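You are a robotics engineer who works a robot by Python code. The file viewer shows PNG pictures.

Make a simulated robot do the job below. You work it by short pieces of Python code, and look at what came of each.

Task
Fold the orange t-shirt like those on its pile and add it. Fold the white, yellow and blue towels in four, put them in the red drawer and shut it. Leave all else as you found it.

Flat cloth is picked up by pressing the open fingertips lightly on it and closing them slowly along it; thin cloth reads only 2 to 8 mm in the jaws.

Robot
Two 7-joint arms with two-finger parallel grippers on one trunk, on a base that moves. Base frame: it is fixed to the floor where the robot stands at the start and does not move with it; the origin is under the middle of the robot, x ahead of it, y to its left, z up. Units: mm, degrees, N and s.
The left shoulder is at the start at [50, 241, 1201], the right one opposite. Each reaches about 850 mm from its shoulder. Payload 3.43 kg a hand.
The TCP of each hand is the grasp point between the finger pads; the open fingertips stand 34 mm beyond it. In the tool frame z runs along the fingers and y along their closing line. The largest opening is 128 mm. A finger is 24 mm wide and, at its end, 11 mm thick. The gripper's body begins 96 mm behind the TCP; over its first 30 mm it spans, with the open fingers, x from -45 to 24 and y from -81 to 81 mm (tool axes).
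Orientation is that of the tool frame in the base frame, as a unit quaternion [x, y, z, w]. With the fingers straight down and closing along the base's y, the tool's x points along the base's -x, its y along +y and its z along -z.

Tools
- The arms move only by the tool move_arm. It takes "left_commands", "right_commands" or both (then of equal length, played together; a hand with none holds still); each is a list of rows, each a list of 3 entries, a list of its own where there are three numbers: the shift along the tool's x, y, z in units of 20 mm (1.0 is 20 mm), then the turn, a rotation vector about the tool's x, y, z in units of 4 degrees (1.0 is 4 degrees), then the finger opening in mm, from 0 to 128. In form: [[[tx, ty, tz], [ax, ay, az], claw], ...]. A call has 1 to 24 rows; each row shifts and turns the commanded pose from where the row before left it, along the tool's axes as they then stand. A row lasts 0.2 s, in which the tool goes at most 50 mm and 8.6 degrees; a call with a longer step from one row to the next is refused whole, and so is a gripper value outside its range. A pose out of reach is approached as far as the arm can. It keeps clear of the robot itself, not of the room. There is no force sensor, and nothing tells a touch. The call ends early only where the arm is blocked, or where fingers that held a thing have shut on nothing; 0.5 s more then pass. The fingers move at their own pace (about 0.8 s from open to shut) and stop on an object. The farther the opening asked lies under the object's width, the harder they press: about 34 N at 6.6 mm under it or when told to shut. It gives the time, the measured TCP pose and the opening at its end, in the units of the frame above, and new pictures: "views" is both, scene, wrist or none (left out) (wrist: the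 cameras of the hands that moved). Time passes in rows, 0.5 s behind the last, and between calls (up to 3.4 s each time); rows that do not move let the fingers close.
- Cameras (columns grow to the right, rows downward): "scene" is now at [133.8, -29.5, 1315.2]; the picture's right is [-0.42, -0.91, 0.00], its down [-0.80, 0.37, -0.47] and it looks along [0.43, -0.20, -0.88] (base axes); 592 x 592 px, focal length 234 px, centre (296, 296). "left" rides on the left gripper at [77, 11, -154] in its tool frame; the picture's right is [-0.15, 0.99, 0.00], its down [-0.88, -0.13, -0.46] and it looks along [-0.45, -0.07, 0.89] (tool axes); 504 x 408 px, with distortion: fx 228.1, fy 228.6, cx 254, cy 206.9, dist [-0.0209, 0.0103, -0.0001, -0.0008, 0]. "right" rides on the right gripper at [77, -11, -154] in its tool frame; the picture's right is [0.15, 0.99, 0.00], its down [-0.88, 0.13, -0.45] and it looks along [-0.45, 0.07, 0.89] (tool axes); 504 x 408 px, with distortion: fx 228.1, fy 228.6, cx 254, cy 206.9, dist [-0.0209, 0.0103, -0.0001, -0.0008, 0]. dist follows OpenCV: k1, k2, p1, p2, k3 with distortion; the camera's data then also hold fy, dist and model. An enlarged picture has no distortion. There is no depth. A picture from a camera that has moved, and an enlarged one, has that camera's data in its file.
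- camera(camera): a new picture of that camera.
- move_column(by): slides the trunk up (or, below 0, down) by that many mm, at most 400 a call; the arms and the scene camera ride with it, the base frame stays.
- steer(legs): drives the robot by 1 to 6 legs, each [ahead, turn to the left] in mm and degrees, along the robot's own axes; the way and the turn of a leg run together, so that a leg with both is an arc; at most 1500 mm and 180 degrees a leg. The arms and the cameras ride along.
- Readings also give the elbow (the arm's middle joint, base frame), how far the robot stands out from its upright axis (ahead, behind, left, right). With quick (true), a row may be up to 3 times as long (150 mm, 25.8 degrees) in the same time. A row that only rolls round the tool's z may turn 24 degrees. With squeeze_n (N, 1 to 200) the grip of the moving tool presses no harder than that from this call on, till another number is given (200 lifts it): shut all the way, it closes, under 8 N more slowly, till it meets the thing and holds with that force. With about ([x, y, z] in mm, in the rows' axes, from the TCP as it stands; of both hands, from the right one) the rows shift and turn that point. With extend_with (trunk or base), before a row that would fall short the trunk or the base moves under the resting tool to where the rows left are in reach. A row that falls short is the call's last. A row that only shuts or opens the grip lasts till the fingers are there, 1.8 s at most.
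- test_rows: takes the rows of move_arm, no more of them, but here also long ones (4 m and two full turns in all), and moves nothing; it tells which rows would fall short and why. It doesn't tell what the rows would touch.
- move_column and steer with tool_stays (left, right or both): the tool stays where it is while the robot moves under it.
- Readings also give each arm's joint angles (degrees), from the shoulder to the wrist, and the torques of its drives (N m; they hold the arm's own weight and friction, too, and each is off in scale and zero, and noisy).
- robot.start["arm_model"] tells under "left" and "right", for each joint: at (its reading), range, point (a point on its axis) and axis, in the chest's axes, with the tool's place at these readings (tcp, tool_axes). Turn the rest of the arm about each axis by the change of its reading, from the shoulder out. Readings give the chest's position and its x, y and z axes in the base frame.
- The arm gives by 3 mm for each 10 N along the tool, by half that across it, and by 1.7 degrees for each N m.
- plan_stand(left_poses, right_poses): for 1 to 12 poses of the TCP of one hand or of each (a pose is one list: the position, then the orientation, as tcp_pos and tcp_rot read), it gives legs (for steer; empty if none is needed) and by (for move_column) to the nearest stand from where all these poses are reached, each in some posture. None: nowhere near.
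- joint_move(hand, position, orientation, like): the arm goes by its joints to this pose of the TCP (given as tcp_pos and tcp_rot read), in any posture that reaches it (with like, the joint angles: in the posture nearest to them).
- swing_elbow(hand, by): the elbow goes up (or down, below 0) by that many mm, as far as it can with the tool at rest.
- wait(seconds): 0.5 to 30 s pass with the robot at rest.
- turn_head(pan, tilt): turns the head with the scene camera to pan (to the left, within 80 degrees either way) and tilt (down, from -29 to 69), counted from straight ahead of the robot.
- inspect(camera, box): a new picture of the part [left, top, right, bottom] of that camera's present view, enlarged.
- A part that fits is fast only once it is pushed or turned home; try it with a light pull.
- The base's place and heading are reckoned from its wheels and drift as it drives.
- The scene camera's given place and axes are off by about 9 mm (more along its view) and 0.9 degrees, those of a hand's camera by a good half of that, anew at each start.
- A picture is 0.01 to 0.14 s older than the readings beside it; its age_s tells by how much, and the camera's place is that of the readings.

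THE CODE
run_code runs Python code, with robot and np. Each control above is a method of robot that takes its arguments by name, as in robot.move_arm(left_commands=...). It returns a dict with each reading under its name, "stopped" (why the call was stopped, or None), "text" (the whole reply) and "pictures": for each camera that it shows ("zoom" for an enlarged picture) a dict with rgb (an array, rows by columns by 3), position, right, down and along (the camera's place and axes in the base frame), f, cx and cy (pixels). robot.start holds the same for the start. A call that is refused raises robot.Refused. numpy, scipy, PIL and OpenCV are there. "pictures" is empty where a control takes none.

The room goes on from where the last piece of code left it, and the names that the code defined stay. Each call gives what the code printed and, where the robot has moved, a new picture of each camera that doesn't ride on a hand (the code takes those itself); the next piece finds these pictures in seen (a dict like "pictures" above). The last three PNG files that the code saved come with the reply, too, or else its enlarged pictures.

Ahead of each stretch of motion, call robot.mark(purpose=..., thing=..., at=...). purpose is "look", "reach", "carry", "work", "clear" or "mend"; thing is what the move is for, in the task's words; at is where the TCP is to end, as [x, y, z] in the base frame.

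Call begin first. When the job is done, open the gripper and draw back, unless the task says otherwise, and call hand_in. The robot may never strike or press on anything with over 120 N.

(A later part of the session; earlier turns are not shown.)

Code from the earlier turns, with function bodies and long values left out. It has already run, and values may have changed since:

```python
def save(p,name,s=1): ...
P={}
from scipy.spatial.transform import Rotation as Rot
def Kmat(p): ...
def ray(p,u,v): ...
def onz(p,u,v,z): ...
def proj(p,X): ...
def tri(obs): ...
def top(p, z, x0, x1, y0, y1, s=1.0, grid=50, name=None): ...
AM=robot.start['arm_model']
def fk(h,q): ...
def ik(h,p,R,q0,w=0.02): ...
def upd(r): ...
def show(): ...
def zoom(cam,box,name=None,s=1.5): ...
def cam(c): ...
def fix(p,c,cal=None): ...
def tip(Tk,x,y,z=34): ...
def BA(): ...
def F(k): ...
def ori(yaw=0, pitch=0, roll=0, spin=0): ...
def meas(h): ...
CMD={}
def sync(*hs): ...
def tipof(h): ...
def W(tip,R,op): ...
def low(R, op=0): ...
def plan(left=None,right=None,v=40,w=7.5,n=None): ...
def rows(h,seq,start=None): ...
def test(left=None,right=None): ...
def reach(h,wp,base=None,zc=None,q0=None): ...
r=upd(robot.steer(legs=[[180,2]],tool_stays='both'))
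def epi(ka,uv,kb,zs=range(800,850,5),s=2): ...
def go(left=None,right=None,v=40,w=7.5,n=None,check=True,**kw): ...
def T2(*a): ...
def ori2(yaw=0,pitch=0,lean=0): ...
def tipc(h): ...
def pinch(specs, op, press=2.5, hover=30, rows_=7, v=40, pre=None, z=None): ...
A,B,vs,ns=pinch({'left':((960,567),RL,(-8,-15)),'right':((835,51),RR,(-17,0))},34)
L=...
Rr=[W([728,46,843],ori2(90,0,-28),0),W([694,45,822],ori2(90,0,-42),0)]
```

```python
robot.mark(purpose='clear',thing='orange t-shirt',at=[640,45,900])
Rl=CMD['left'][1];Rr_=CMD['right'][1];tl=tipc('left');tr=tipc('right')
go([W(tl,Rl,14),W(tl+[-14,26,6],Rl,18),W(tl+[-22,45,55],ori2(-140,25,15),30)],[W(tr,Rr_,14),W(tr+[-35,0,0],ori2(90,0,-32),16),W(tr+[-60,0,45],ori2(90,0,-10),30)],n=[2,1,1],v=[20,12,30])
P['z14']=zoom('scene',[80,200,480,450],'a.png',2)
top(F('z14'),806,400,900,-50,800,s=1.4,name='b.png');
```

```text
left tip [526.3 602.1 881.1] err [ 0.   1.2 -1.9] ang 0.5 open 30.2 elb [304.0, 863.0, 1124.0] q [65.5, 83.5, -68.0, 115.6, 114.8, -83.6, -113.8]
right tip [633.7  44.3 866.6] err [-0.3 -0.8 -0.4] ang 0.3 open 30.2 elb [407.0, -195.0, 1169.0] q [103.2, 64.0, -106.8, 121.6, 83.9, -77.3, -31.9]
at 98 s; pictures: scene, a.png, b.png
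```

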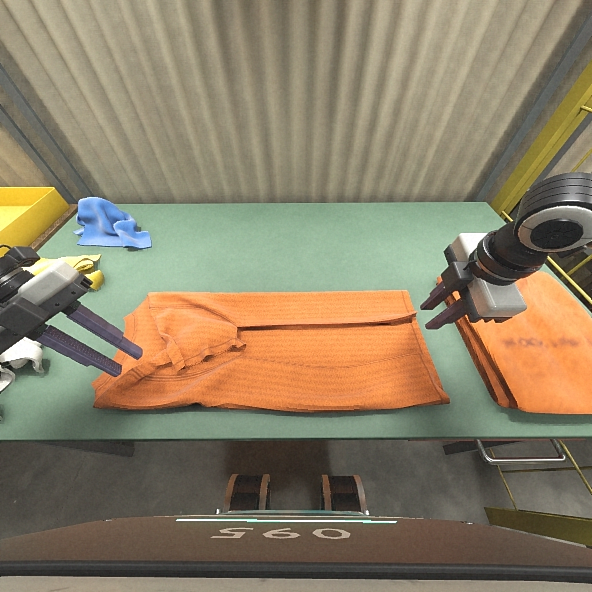

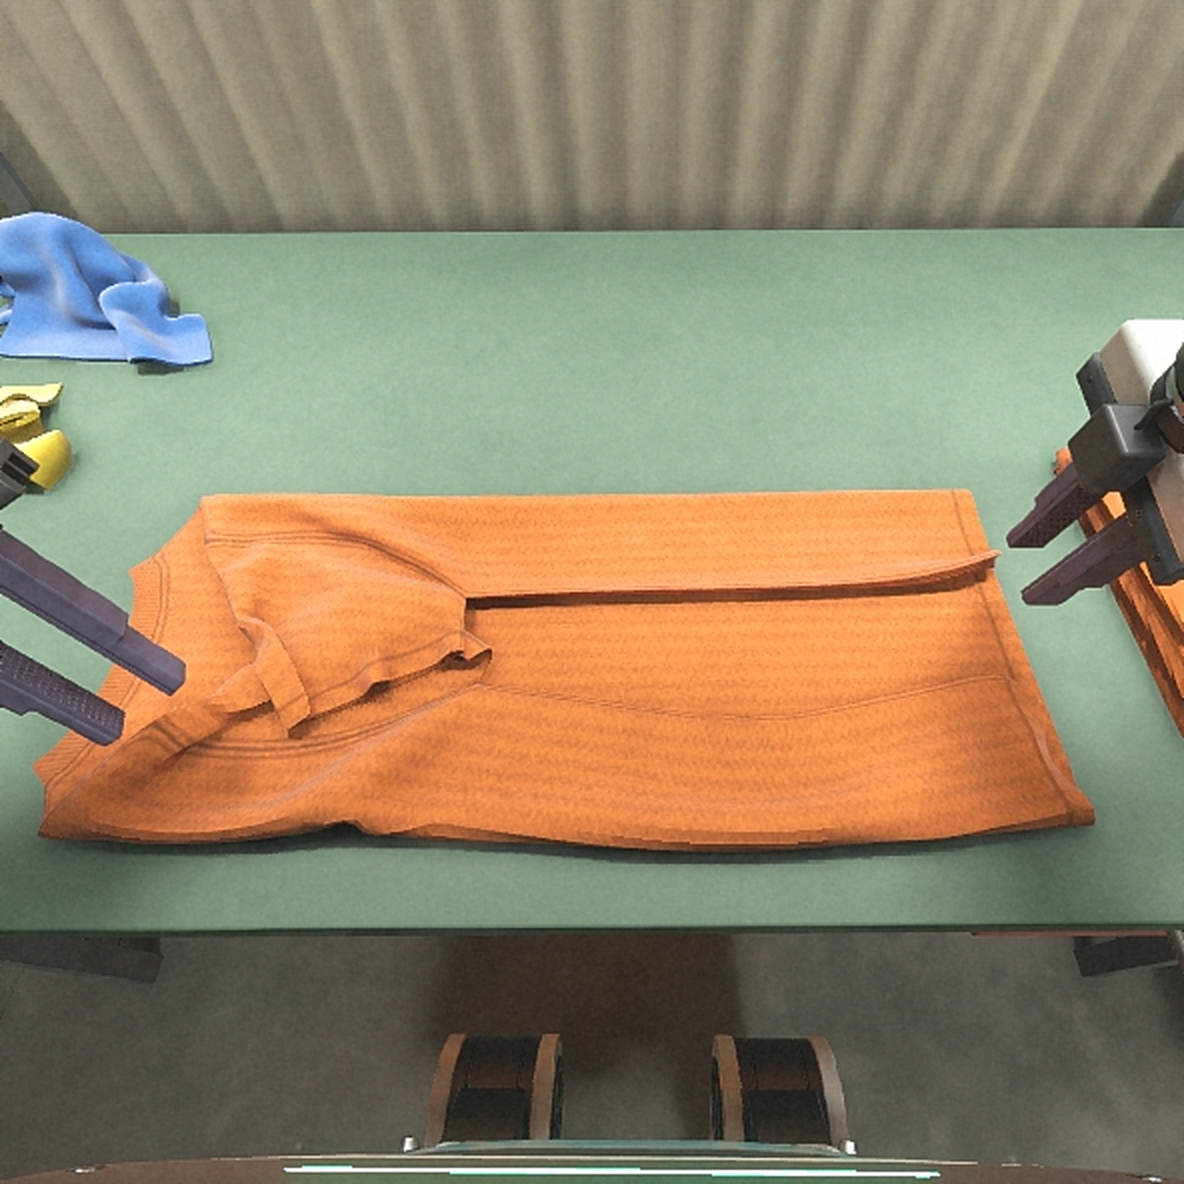

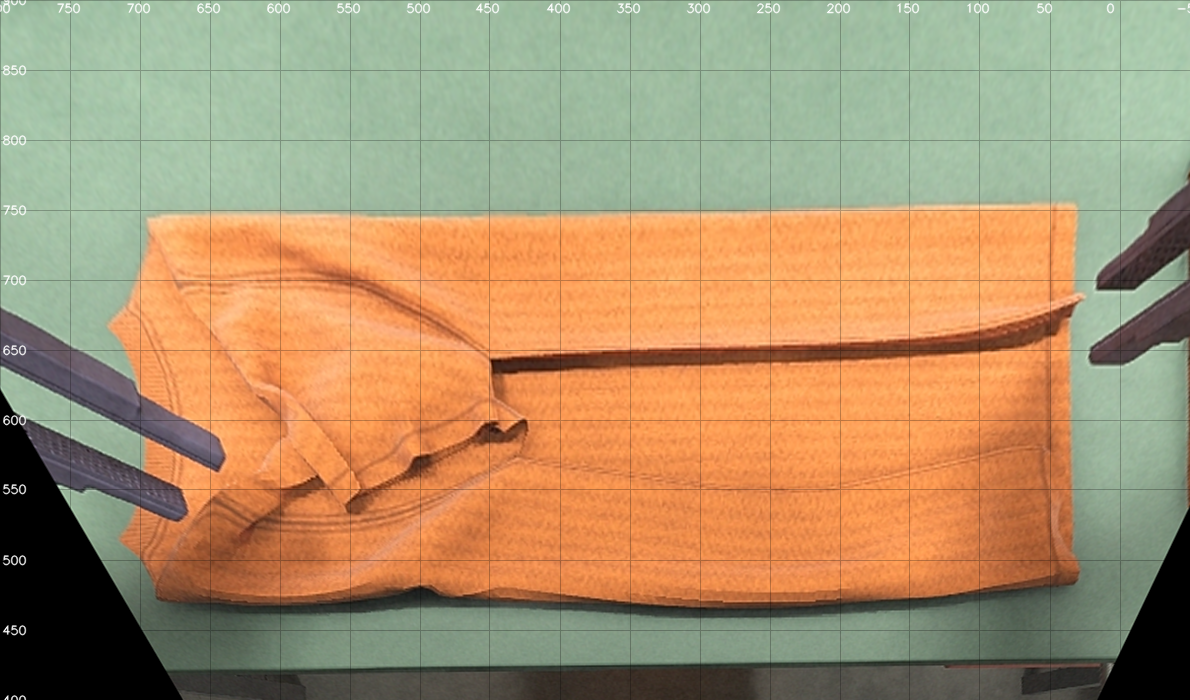

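```python
for hd in(-20,-25):
    b=[203,315,hd];print(hd)
    reach('left',[W([736,56,806],ori2(0,22),30),W([736,200,950],ori2(0,22,-5),0),W([733,350,1070],ori2(0,22,0),0)],base=b,zc=1205,q0=[85,20,-85,70,85,-90,60])
    reach('right',[W([506,56,806],ori2(0,0),30),W([504,200,950],ori2(0,0,-5),0),W([500,350,1070],ori2(0,0,0),0)],base=b,zc=1205)
for hd in(25,35):
    b=[203,315,hd];print(hd)
    reach('left',[W([733,350,1070],ori2(0,22,0),0),W([728,645,835],ori2(0,22,-20),0)],base=b,zc=1205,q0=[85,20,-85,70,85,-90,60])
    reach('right',[W([500,350,1070],ori2(0,0,0),0),W([490,645,835],ori2(0,0,0),0),W([490,645,835],ori2(0,0,-15),0)],base=b,zc=1205)
```

```text
-20
left [723.3  56.  837.5] err 0.0 q [ 76. -13. -99.  46.  61. -74.  87.] elb [ 571.   340.8 1128.7]
left [723.3 202.7 981.4] err 0.0 q [ 89.  23. -90.  99.  67. -87.  97.] elb [ 643.   522.4 1201.4]
left [ 720.3  350.  1101.5] err 0.0 q [ 102.   46.  -81.  114.   82. -101.   86.] elb [ 615.4  642.8 1254.1]
right [506.  56. 840.] err 0.0 q [  81.   38. -105.  115.   75.  -75.   59.] elb [ 342.4 -181.6 1160.7]
right [504.  203.  983.9] err 0.0 q [ 96.  11. -93. 113.  94. -91.  82.] elb [ 442.2  -70.1 1237.6]
right [ 500.  350. 1104.] err 0.0 q [107. -12. -78.  91. 107. -97.  87.] elb [ 463.5   54.6 1297.9]
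-25
left [723.3  56.  837.5] err 0.0 q [ 76.  -5. -97.  56.  59. -77.  92.] elb [ 600.8  346.3 1127.1]
left [723.3 202.7 981.4] err 0.0 q [ 88.  30. -89. 104.  66. -89. 100.] elb [ 660.6  521.4 1197.1]
left [ 720.3  350.  1101.5] err 0.0 q [ 101.   53.  -80.  119.   83. -104.   88.] elb [ 629.7  641.5 1246.4]
right [506.  56. 840.] err 0.0 q [  81.   32. -104.  110.   76.  -75.   56.] elb [ 328.6 -172.1 1158.8]
right [504.  203.  983.9] err 0.0 q [ 96.   6. -92. 109.  94. -91.  78.] elb [ 421.7  -65.1 1236.7]
right [ 500.  350. 1104.] err 0.0 q [107. -17. -78.  88. 106. -97.  83.] elb [ 443.1   58.2 1295.5]
25
left [ 720.3  350.  1101.5] err 0.0 q [102. -16. -81.  64.  80. -87.  55.] elb [ 449.4  583.  1266.9]
left [715.3 655.8 864.6] err 0.0 q [ 68.  28. -77.  68.  86. -59.  13.] elb [ 332.5  781.9 1104.1]
right [ 500.  350. 1104.] err 0.0 q [ 143.   29. -113.  127.  132.  -71.  106.] elb [ 566.2   68.7 1422.9]
right [490. 645. 869.] err 0.1 q [  88.  -23. -109.   57.   98.  -74.  104.] elb [ 543.1  360.5 1186.7]
right [490.  653.8 867.8] err 39.9 q [ 74. -23. -90.  52.  77. -92. 101.] elb [ 533.6  357.1 1130.6]
35
left [ 720.3  350.  1101.5] err 16.2 q [109. -23. -90.  60.  92. -74.  49.] elb [ 400.4  577.3 1296.1]
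left [715.3 655.8 864.6] err 0.0 q [ 75.  10. -87.  50.  98. -57.   2.] elb [ 331.3  739.  1124.9]
right [ 500.  350. 1104.] err 0.0 q [ 147.   40. -116.  135.  132.  -74.  114.] elb [ 604.3   77.1 1411. ]
right [490. 645. 869.] err 0.0 q [ 102.  -16. -126.   71.  118.  -58.  110.] elb [ 562.3  394.5 1254.6]
right [490.  653.8 867.8] err 2.6 q [ 76. -23. -91.  41.  81. -97. 100.] elb [ 522.6  414.8 1136.7]
at 98 s; pictures: none, as the robot has not moved
```

```python
def margin(h,w,b,zc,minel=None):
    # best joint margin (deg) over elbow swivel, analytic-ish by multi-start
    Rb=Rot.from_euler('z',b[2],degrees=True);p=Rb.inv().apply(w[0]-[b[0],b[1],zc]);R=(Rb.inv()*w[1]).as_matrix()
    rg=np.array(AM[h]['range']);out=[]
    for q0 in([85,20,-95,70,90,-85,30],[45,25,-45,80,45,-90,20]):
        q,e=ik(h,p,R,np.array(q0,float))
        out.append((round(e,1),np.round(q).astype(int).tolist()))
    return min(out,key=lambda a:a[0])
for b in([203,315,32],[215,370,25],[215,370,32],[215,400,25],[215,400,15]):
    print(b)
    for lean,y in((-20,645),(-10,690)):
        print('  ',lean,y,'L',margin('left',W([728,y,830],ori2(0,22,lean),0),b,1205),'R',margin('right',W([492,y,830],ori2(0,0,lean),0),b,1205))
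```

```text
[203, 315, 32]
   -20 645 L (np.float64(0.0), [73, 15, -84, 55, 94, -57, 5]) R (np.float64(29.0), [74, -23, -90, 44, 79, -97, 100])
   -10 690 L (np.float64(0.0), [76, 16, -89, 56, 87, -57, 8]) R (np.float64(27.5), [75, -23, -90, 44, 78, -88, 100])
[215, 370, 25]
   -20 645 L (np.float64(0.0), [72, 27, -88, 77, 85, -52, 25]) R (np.float64(20.8), [72, -23, -90, 54, 76, -101, 103])
   -10 690 L (np.float64(0.0), [76, 28, -92, 77, 78, -55, 28]) R (np.float64(19.6), [73, -23, -90, 54, 75, -92, 103])
[215, 370, 32]
   -20 645 L (np.float64(0.0), [73, 16, -87, 66, 88, -54, 18]) R (np.float64(0.0), [79, -21, -101, 51, 91, -97, 105])
   -10 690 L (np.float64(0.0), [76, 16, -91, 67, 81, -56, 21]) R (np.float64(0.0), [79, -21, -99, 52, 88, -90, 106])
[215, 400, 25]
   -20 645 L (np.float64(0.0), [72, 25, -89, 79, 82, -52, 31]) R (np.float64(1.5), [71, -23, -90, 54, 76, -105, 103])
   -10 690 L (np.float64(0.0), [76, 26, -92, 79, 76, -56, 33]) R (np.float64(0.5), [73, -23, -91, 55, 76, -96, 104])
[215, 400, 15]
   -20 645 L (np.float64(0.0), [72, 41, -89, 91, 78, -50, 39]) R (np.float64(38.5), [70, -23, -90, 63, 73, -100, 102])
   -10 690 L (np.float64(0.0), [75, 42, -92, 92, 72, -55, 41]) R (np.float64(37.3), [71, -23, -90, 64, 72, -90, 102])
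at 98 s; pictures: none, as the robot has not moved
```

```python
robot.mark(purpose='reach',thing='orange t-shirt (hem corners)',at=[720,55,838])
upd(robot.move_column(by=65));upd(robot.steer(legs=[[0,-25]]));sync();show()
P['z15']=zoom('scene',[60,220,460,520],'a.png',2)
top(F('z15'),806,400,900,-150,800,s=1.2,name='b.png');
```

```text
t 101.0 base [203.1, 317.8, -25.2] chest [204.5, 315.4, 1207.0] out [470.0, 280.0, 610.0, 580.0]
left [629.6, 446.4, 975.6] [0.964, 0.093, -0.195, 0.156] 30.2 q [66.4, 83.3, -69.6, 115.3, 114.9, -83.4, -114.1] elb [531.0, 766.0, 1191.0]
right [470.2, -111.6, 964.4] [-0.533, 0.842, -0.074, 0.048] 30.2 q [103.0, 63.9, -107.1, 121.6, 83.4, -76.9, -31.7] elb [169.0, -232.0, 1236.0]
at 101 s; pictures: scene, a.png, b.png
```

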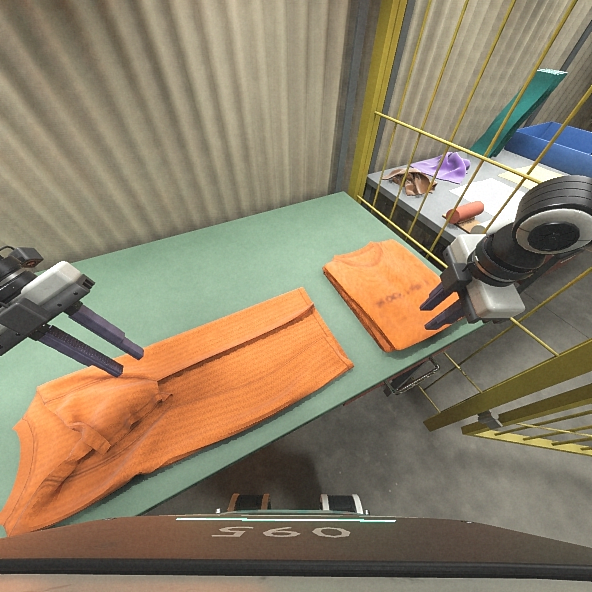

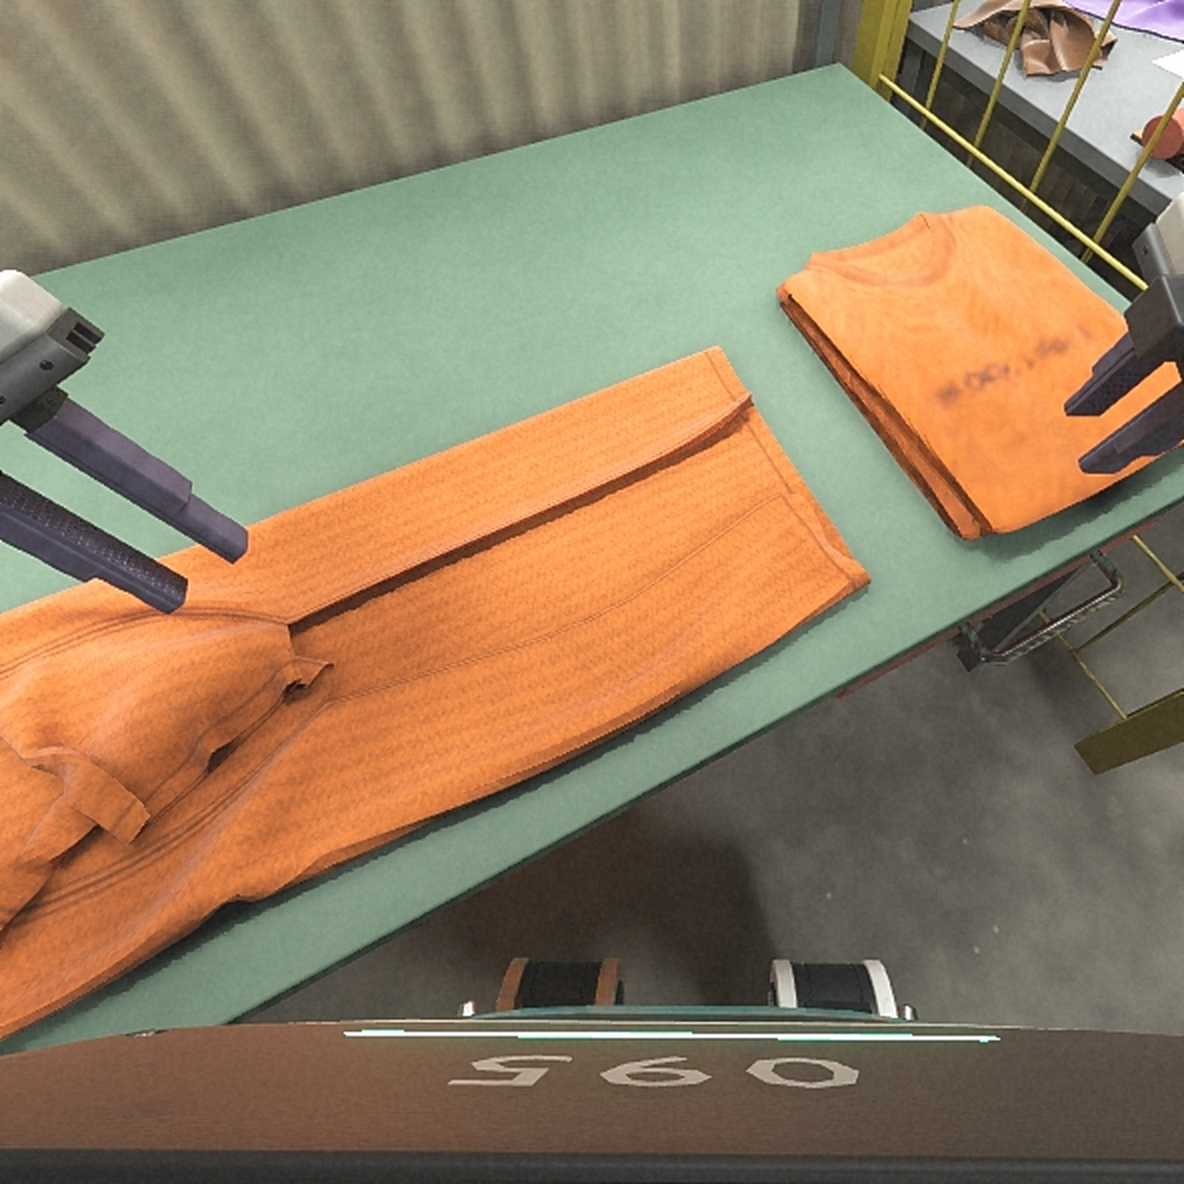

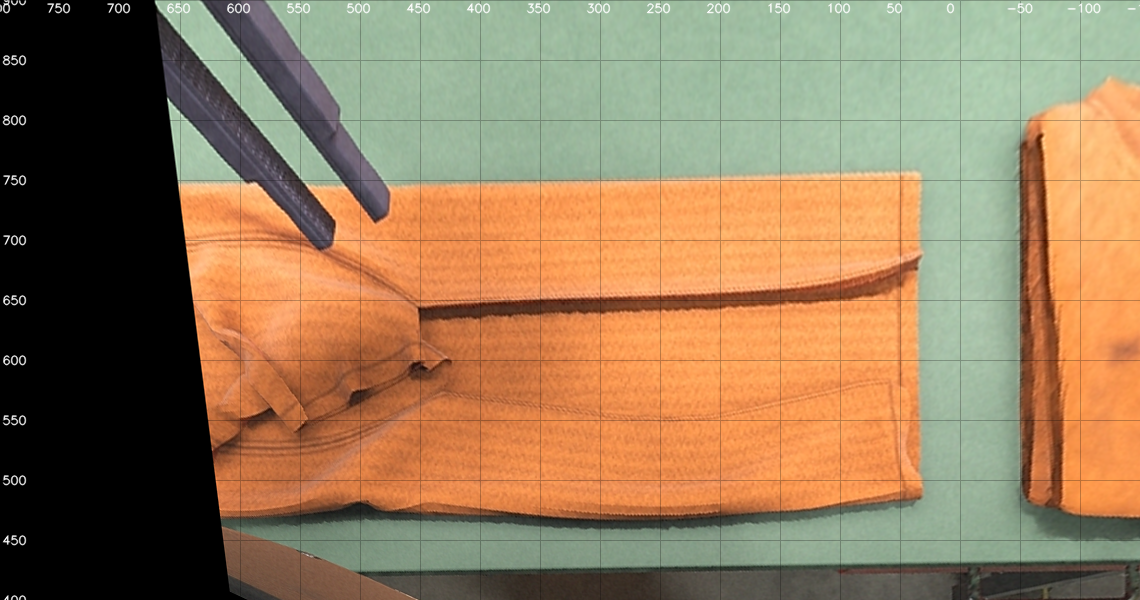

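```python
RL=ori2(0,28);RR=ori2(0,0)
A,B,vs,ns=pinch({'left':((738,60),RL,(0,16),804.5),'right':((507,62),RR,(0,16),804.5)},32,hover=32,
  pre={'left':[W([700,260,915],ori2(-80,25,5),32)],'right':[W([495,-10,900],ori2(32,0,-4),32)]})
go(**A,v=[45,45,18,5],w=8.3)
zoom('left',[170,120,340,257],'a.png',2);zoom('right',[170,120,340,257],'b.png',2);
```

```text
left tip [738.1  59.6 810.2] err [ 0.3 -0.4  2.6] ang 0.3 open 30.2 elb [585.0, 358.0, 1071.0] q [63.0, -3.8, -78.8, 61.0, 32.6, -86.9, 89.5]
right tip [507.2  62.6 804.7] err [0.  0.6 2.7] ang 0.4 open 30.2 elb [338.0, -166.0, 1174.0] q [84.5, 29.7, -109.0, 109.7, 77.4, -71.3, 57.6]
at 107 s; pictures: scene, a.png, b.png
```

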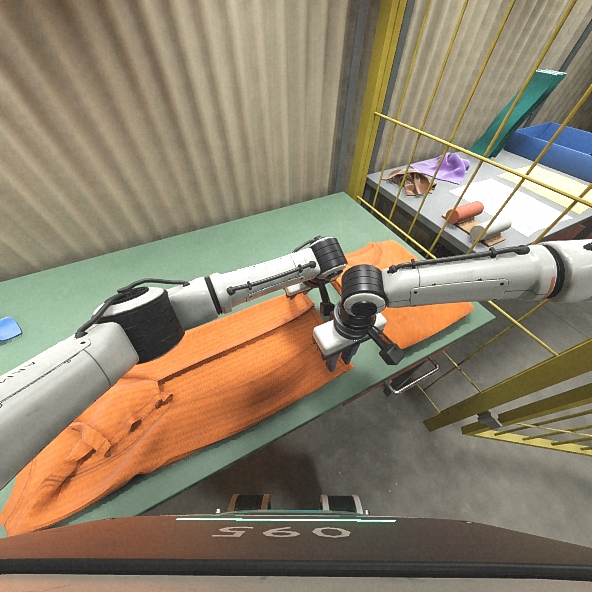

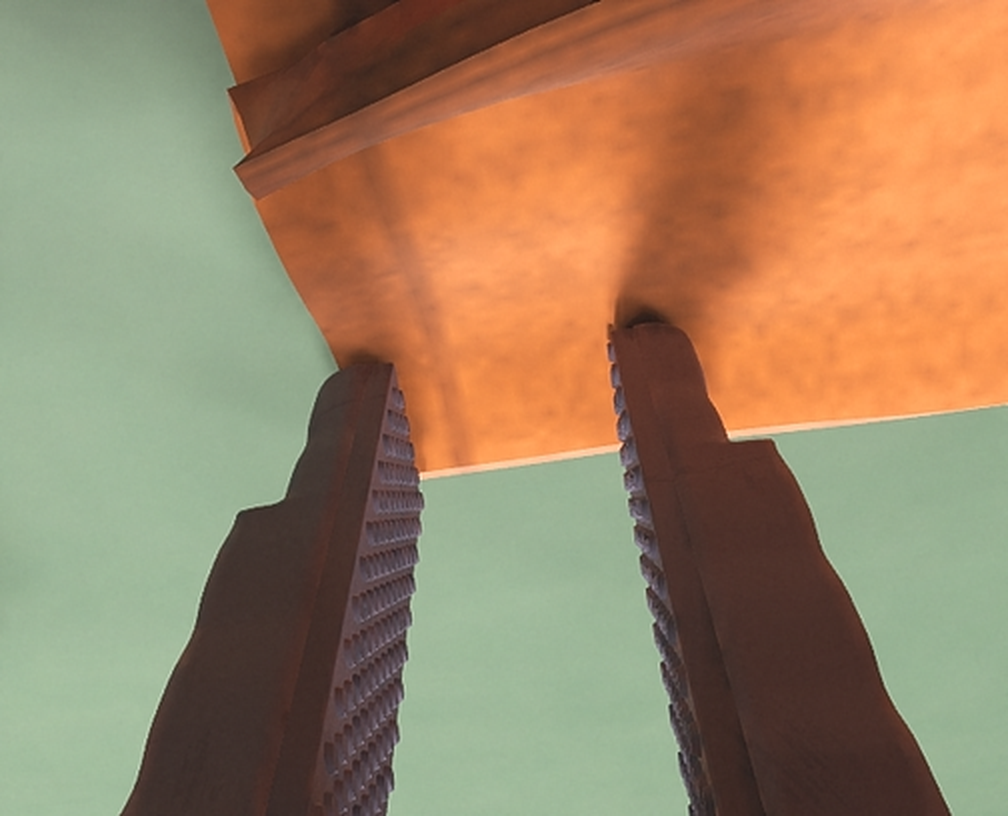

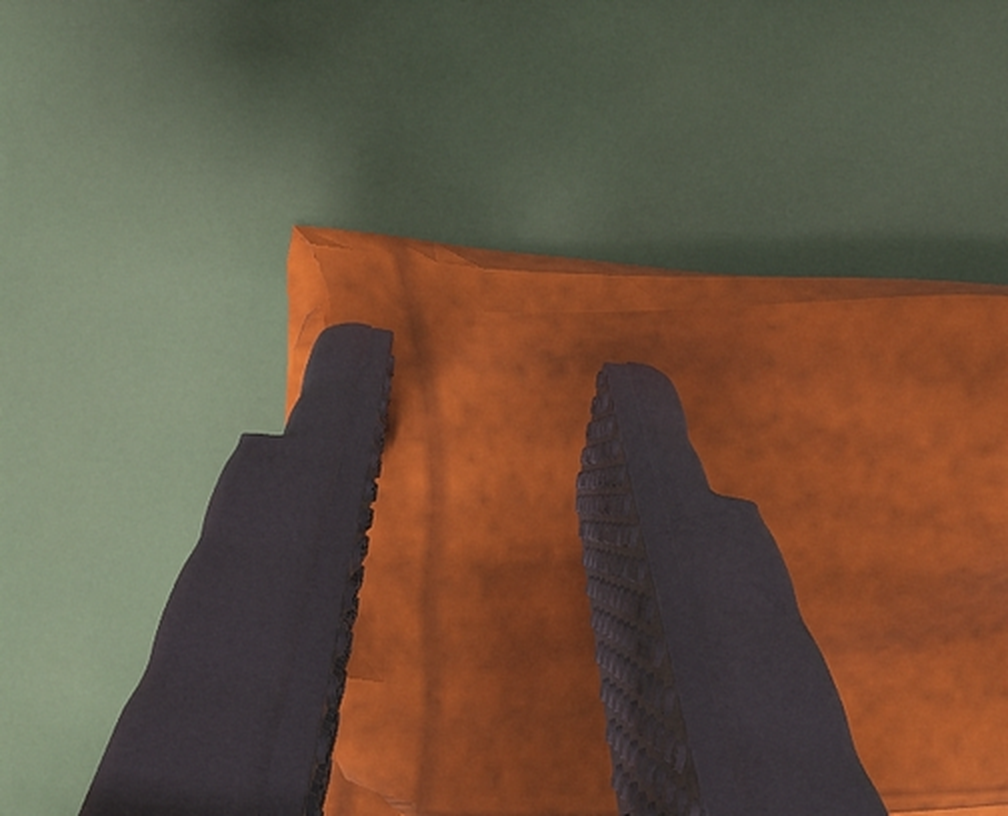

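```python
go(**B,n=ns)
zoom('left',[170,120,340,257],'a.png',2);zoom('right',[170,120,340,257],'b.png',2);
```

```text
left tip [737.5  73.7 810. ] err [-0.5 -0.9  2.3] ang 0.1 open 2.2 elb [592.0, 374.0, 1066.0] q [62.1, -0.6, -78.7, 66.2, 32.1, -88.4, 90.5]
right tip [507.2  76.4 804.4] err [-0.1 -0.4  2.4] ang 0.6 open 2.2 elb [346.0, -160.0, 1171.0] q [84.0, 28.0, -108.6, 110.2, 76.6, -71.6, 60.1]
at 110 s; pictures: scene, a.png, b.png
```

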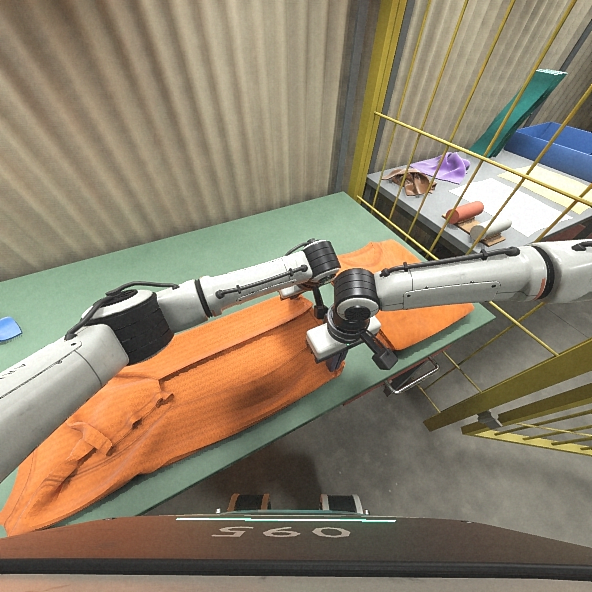

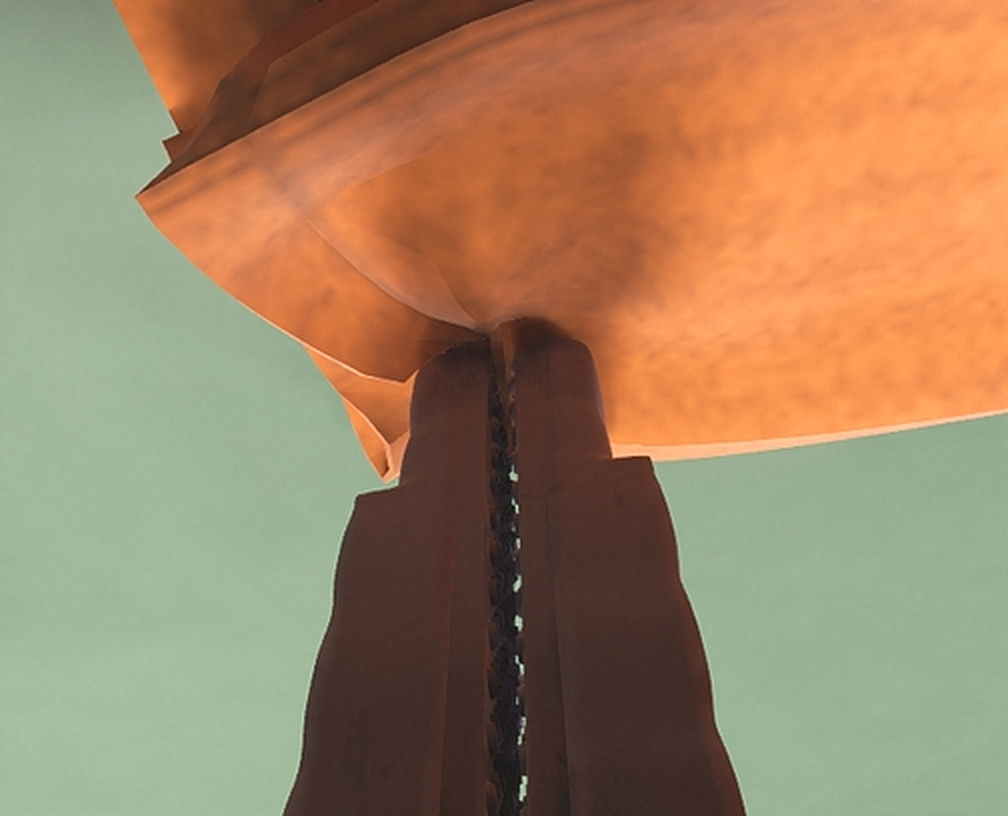

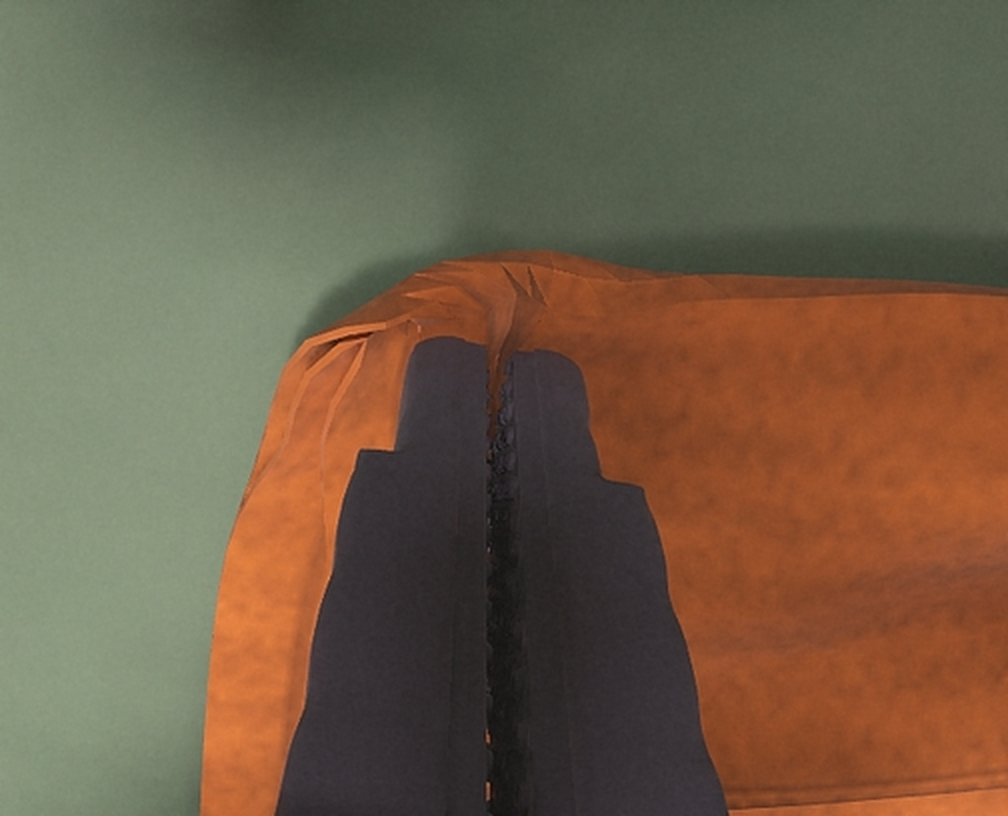

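```python
robot.mark(purpose='work',thing='orange t-shirt: fold in half',at=[715,570,865])
go([W([739,70,822],RL,0),W([741,5,845],ori2(0,28,4),0)],[W([506,72,816],RR,0),W([504,5,838],ori2(0,0,4),0)],v=[10,15])
P['z16']=zoom('scene',[130,230,430,530],'a.png',2)
zoom('left',[100,60,400,303],'b.png',2);zoom('right',[100,60,400,303],'c.png',2);
```

```text
NOT MOVED (7 rows): left hand would fall short: row 7 (row 7: the arm would meet the robot's body; short by 14.0 mm and 1.0 degrees; no clear posture reaches the last pose from here; it does with the base 100.0 mm ahead and 0.0 to the left and the trunk moved by -300.0; it does with the tool turned by [-13.0, 0.0, -7.0] degrees about the base axes; with extend_with the robot looks for a place from which the rows are in reach)
Traceback (most recent call last):
  File "code44", line 3, in <module>
    go([W([739,70,822],RL,0),W([741,5,845],ori2(0,28,4),0)],[W([506,72,816],RR,0),W([504,5,838],ori2(0,0,4),0)],v=[10,15])
    ~~^^^^^^^^^^^^^^^^^^^^^^^^^^^^^^^^^^^^^^^^^^^^^^^^^^^^^^^^^^^^^^^^^^^^^^^^^^^^^^^^^^^^^^^^^^^^^^^^^^^^^^^^^^^^^^^^^^^^
  File "code28", line 8, in go
    if 'every row is in reach' not in t: print('NOT MOVED (%d rows):'%len(idx),t); raise RuntimeError('unreachable')
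                                                                                   ^^^^^^^^^^^^^^^^^^^^^^^^^^^^^^^^^
RuntimeError: unreachable
at 110 s; pictures: scene
```

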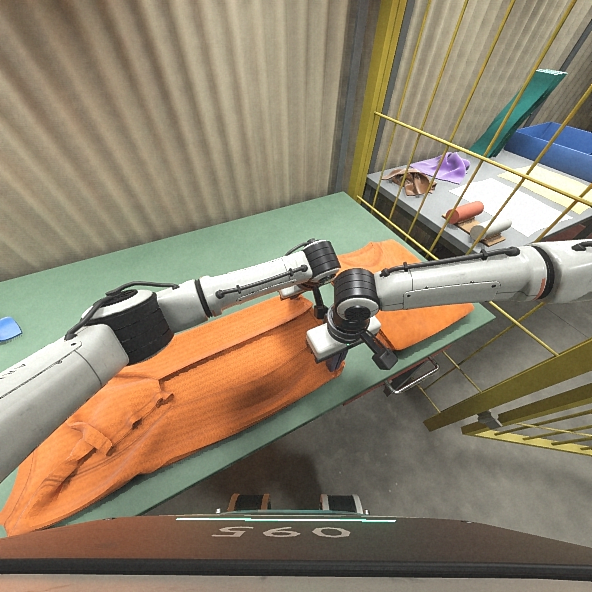

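```python
for Rl,Rr_ in((ori2(0,22,-12),ori2(0,4,4)),(ori2(0,18,-18),ori2(0,6,6))):
    L=[W([739,70,822],ori2(0,26,-3),0),W([740,5,843],Rl,0)];Rr=[W([506,72,816],RR,0),W([504,5,838],Rr_,0)]
    if 'every row' in test(L,Rr): break
go(L,Rr,v=[10,15])
P['z16']=zoom('scene',[130,230,430,530],'a.png',2)
zoom('left',[100,60,400,303],'b.png',2);zoom('right',[100,60,400,303],'c.png',2);
```

```text
every row is in reach
left tip [739.3   4.6 843.5] err [-0.6 -0.4  0.6] ang 0.2 open 2.2 elb [589.0, 353.0, 1084.0] q [64.9, -4.5, -71.8, 58.8, 37.6, -79.2, 87.5]
right tip [503.8   4.9 837.9] err [-0.2 -0.2 -0.1] ang 0.3 open 2.2 elb [271.0, -208.0, 1193.0] q [87.6, 44.6, -107.0, 114.4, 80.4, -68.0, 46.2]
at 112 s; pictures: scene, a.png, b.png, c.png
```

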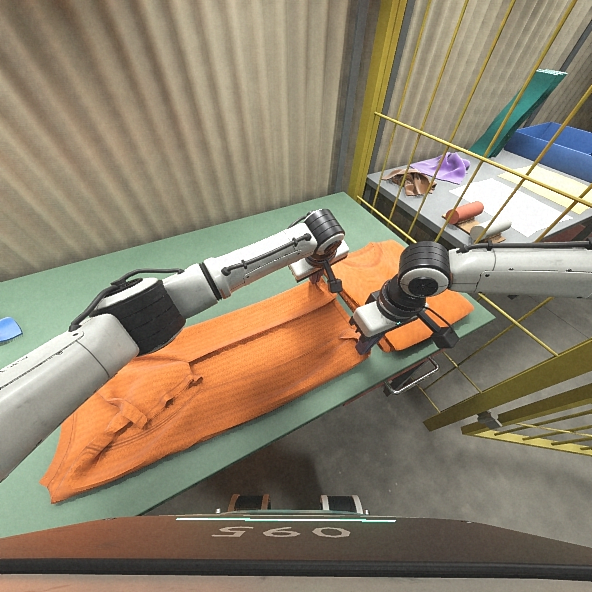

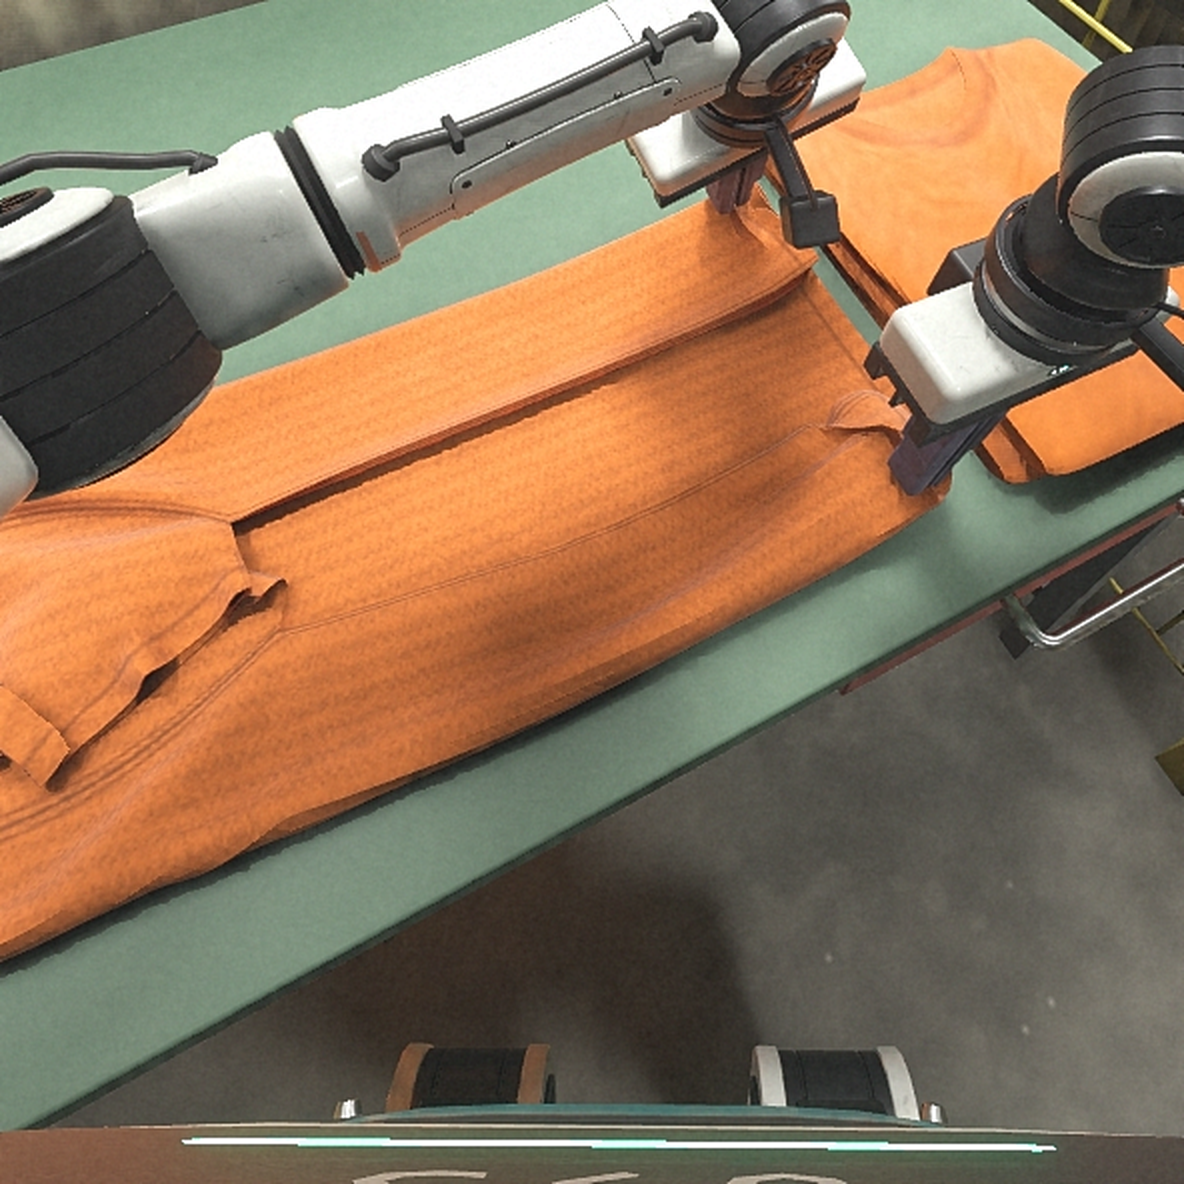

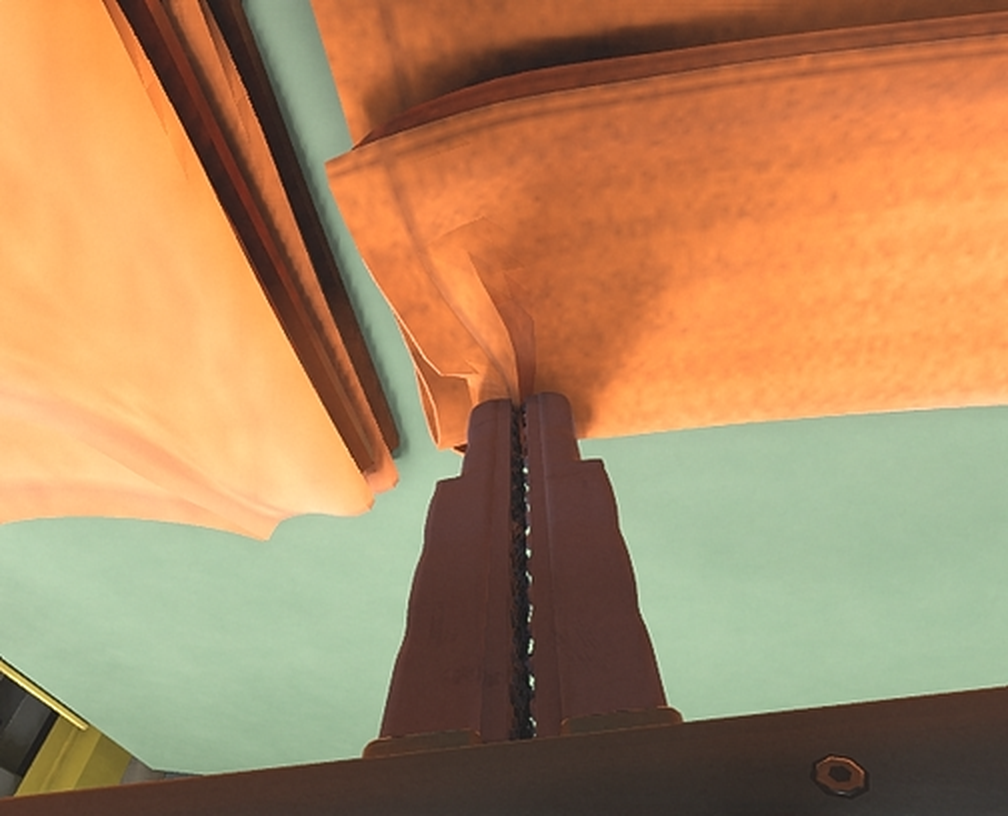

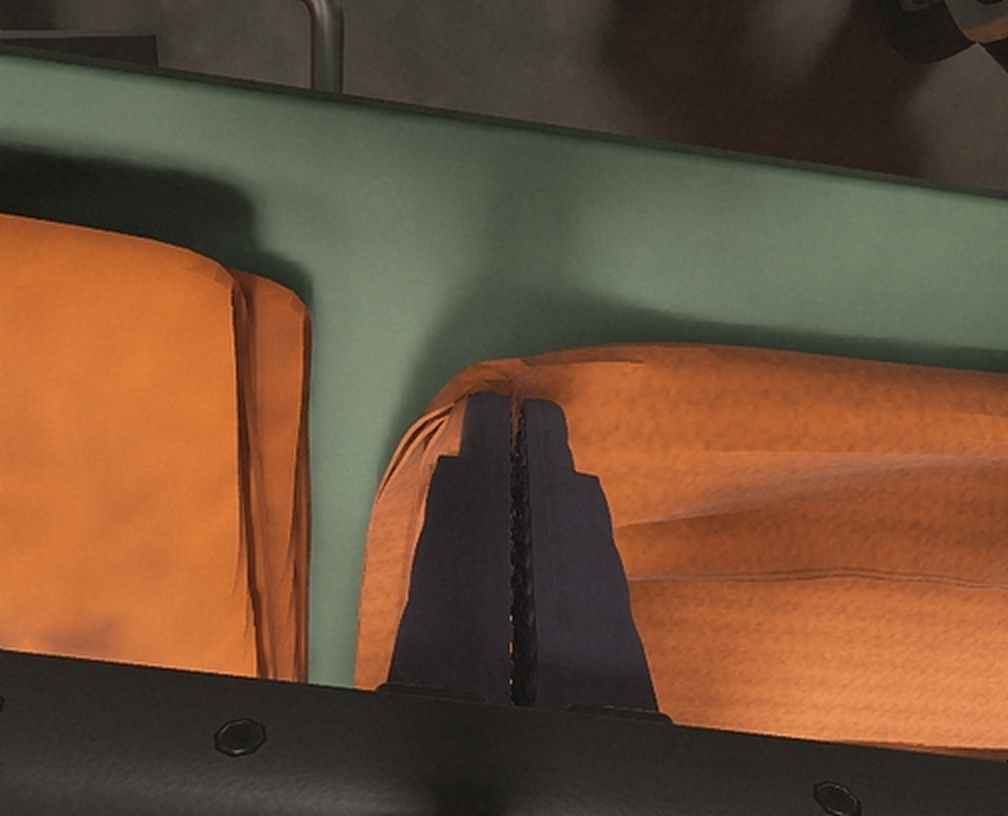

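```python
P['s6']=cam('scene');top(F('s6'),804,400,900,-150,800,s=1.2,name='b.png')
L=[W([741,110,945],ori2(0,15,-14),0),W([738,250,1065],ori2(0,10,-16),0)]
Rr=[W([501,110,940],ori2(0,2,-8),0),W([497,250,1060],ori2(0,0,-14),0)]
go(L,Rr,v=25)
P['s7']=cam('scene');save(P['s7'],'a.png',2)
```

```text
left tip [ 738.3  249.5 1064.9] err [ 0.3 -0.4 -0.1] ang 0.1 open 2.2 elb [653.0, 584.0, 1177.0] q [80.2, 41.6, -55.6, 104.8, 80.5, -101.9, 84.4]
right tip [ 496.4  250.1 1060. ] err [-0.7  0.3  0. ] ang 0.4 open 2.2 elb [425.0, 24.0, 1334.0] q [114.8, -9.7, -87.3, 95.8, 111.5, -100.0, 79.8]
at 115 s; pictures: scene, b.png, a.png
```

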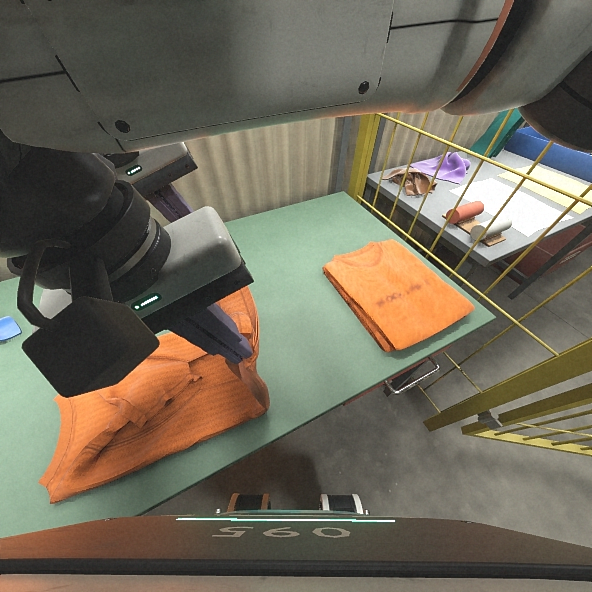

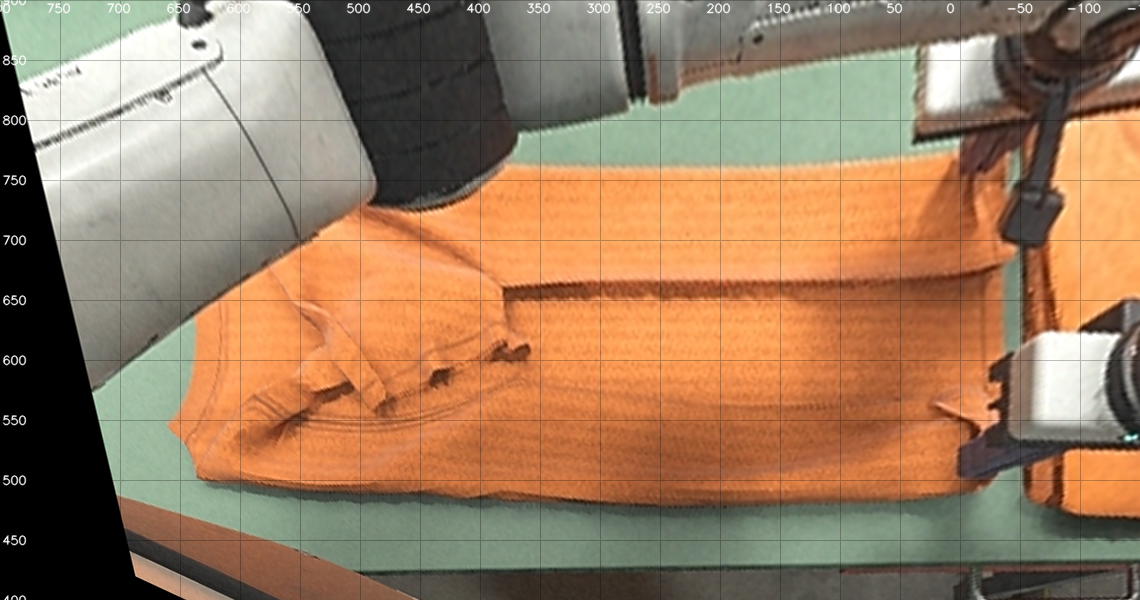

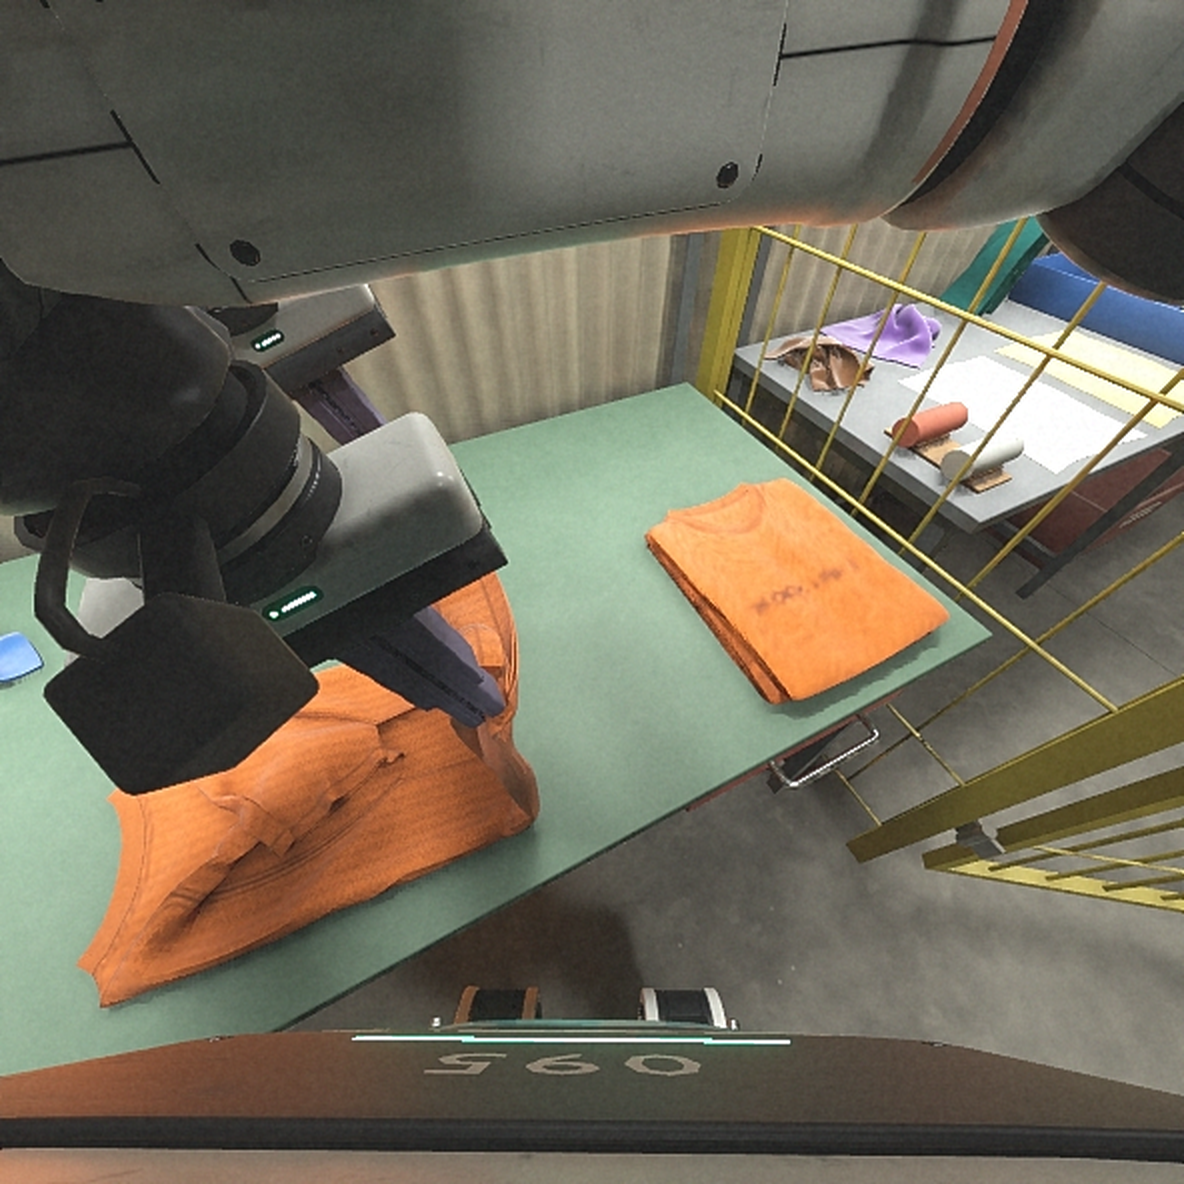

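```python
go([W([745,335,1050],ori2(0,14,-20),0)],[W([507,335,1045],ori2(0,0,-6),0)],v=25)
r=upd(robot.steer(legs=[[0,55]],tool_stays='both'));print(r['text'][:200]);show();print(CMD['left'][0],CMD['right'][0]);sync()
P['s8']=cam('scene');save(P['s8'],'a.png',2);top(F('s8'),804,400,900,0,800,s=1.3,name='b.png');
```

```text
NOT MOVED (4 rows): right hand would fall short: row 4 (row 4: the arm would meet the robot's body; short by 21.0 mm and 2.0 degrees; no clear posture reaches the last pose from here; it does with the tool turned by [11.0, 11.0, -1.0] degrees about the base axes; with extend_with the robot looks for a place from which the rows are in reach)
Traceback (most recent call last):
  File "code47", line 2, in <module>
    go([W([745,335,1050],ori2(0,14,-20),0)],[W([507,335,1045],ori2(0,0,-6),0)],v=25)
    ~~^^^^^^^^^^^^^^^^^^^^^^^^^^^^^^^^^^^^^^^^^^^^^^^^^^^^^^^^^^^^^^^^^^^^^^^^^^^^^^
  File "code28", line 8, in go
    if 'every row is in reach' not in t: print('NOT MOVED (%d rows):'%len(idx),t); raise RuntimeError('unreachable')
                                                                                   ^^^^^^^^^^^^^^^^^^^^^^^^^^^^^^^^^
RuntimeError: unreachable
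at 117 s; pictures: scene
```

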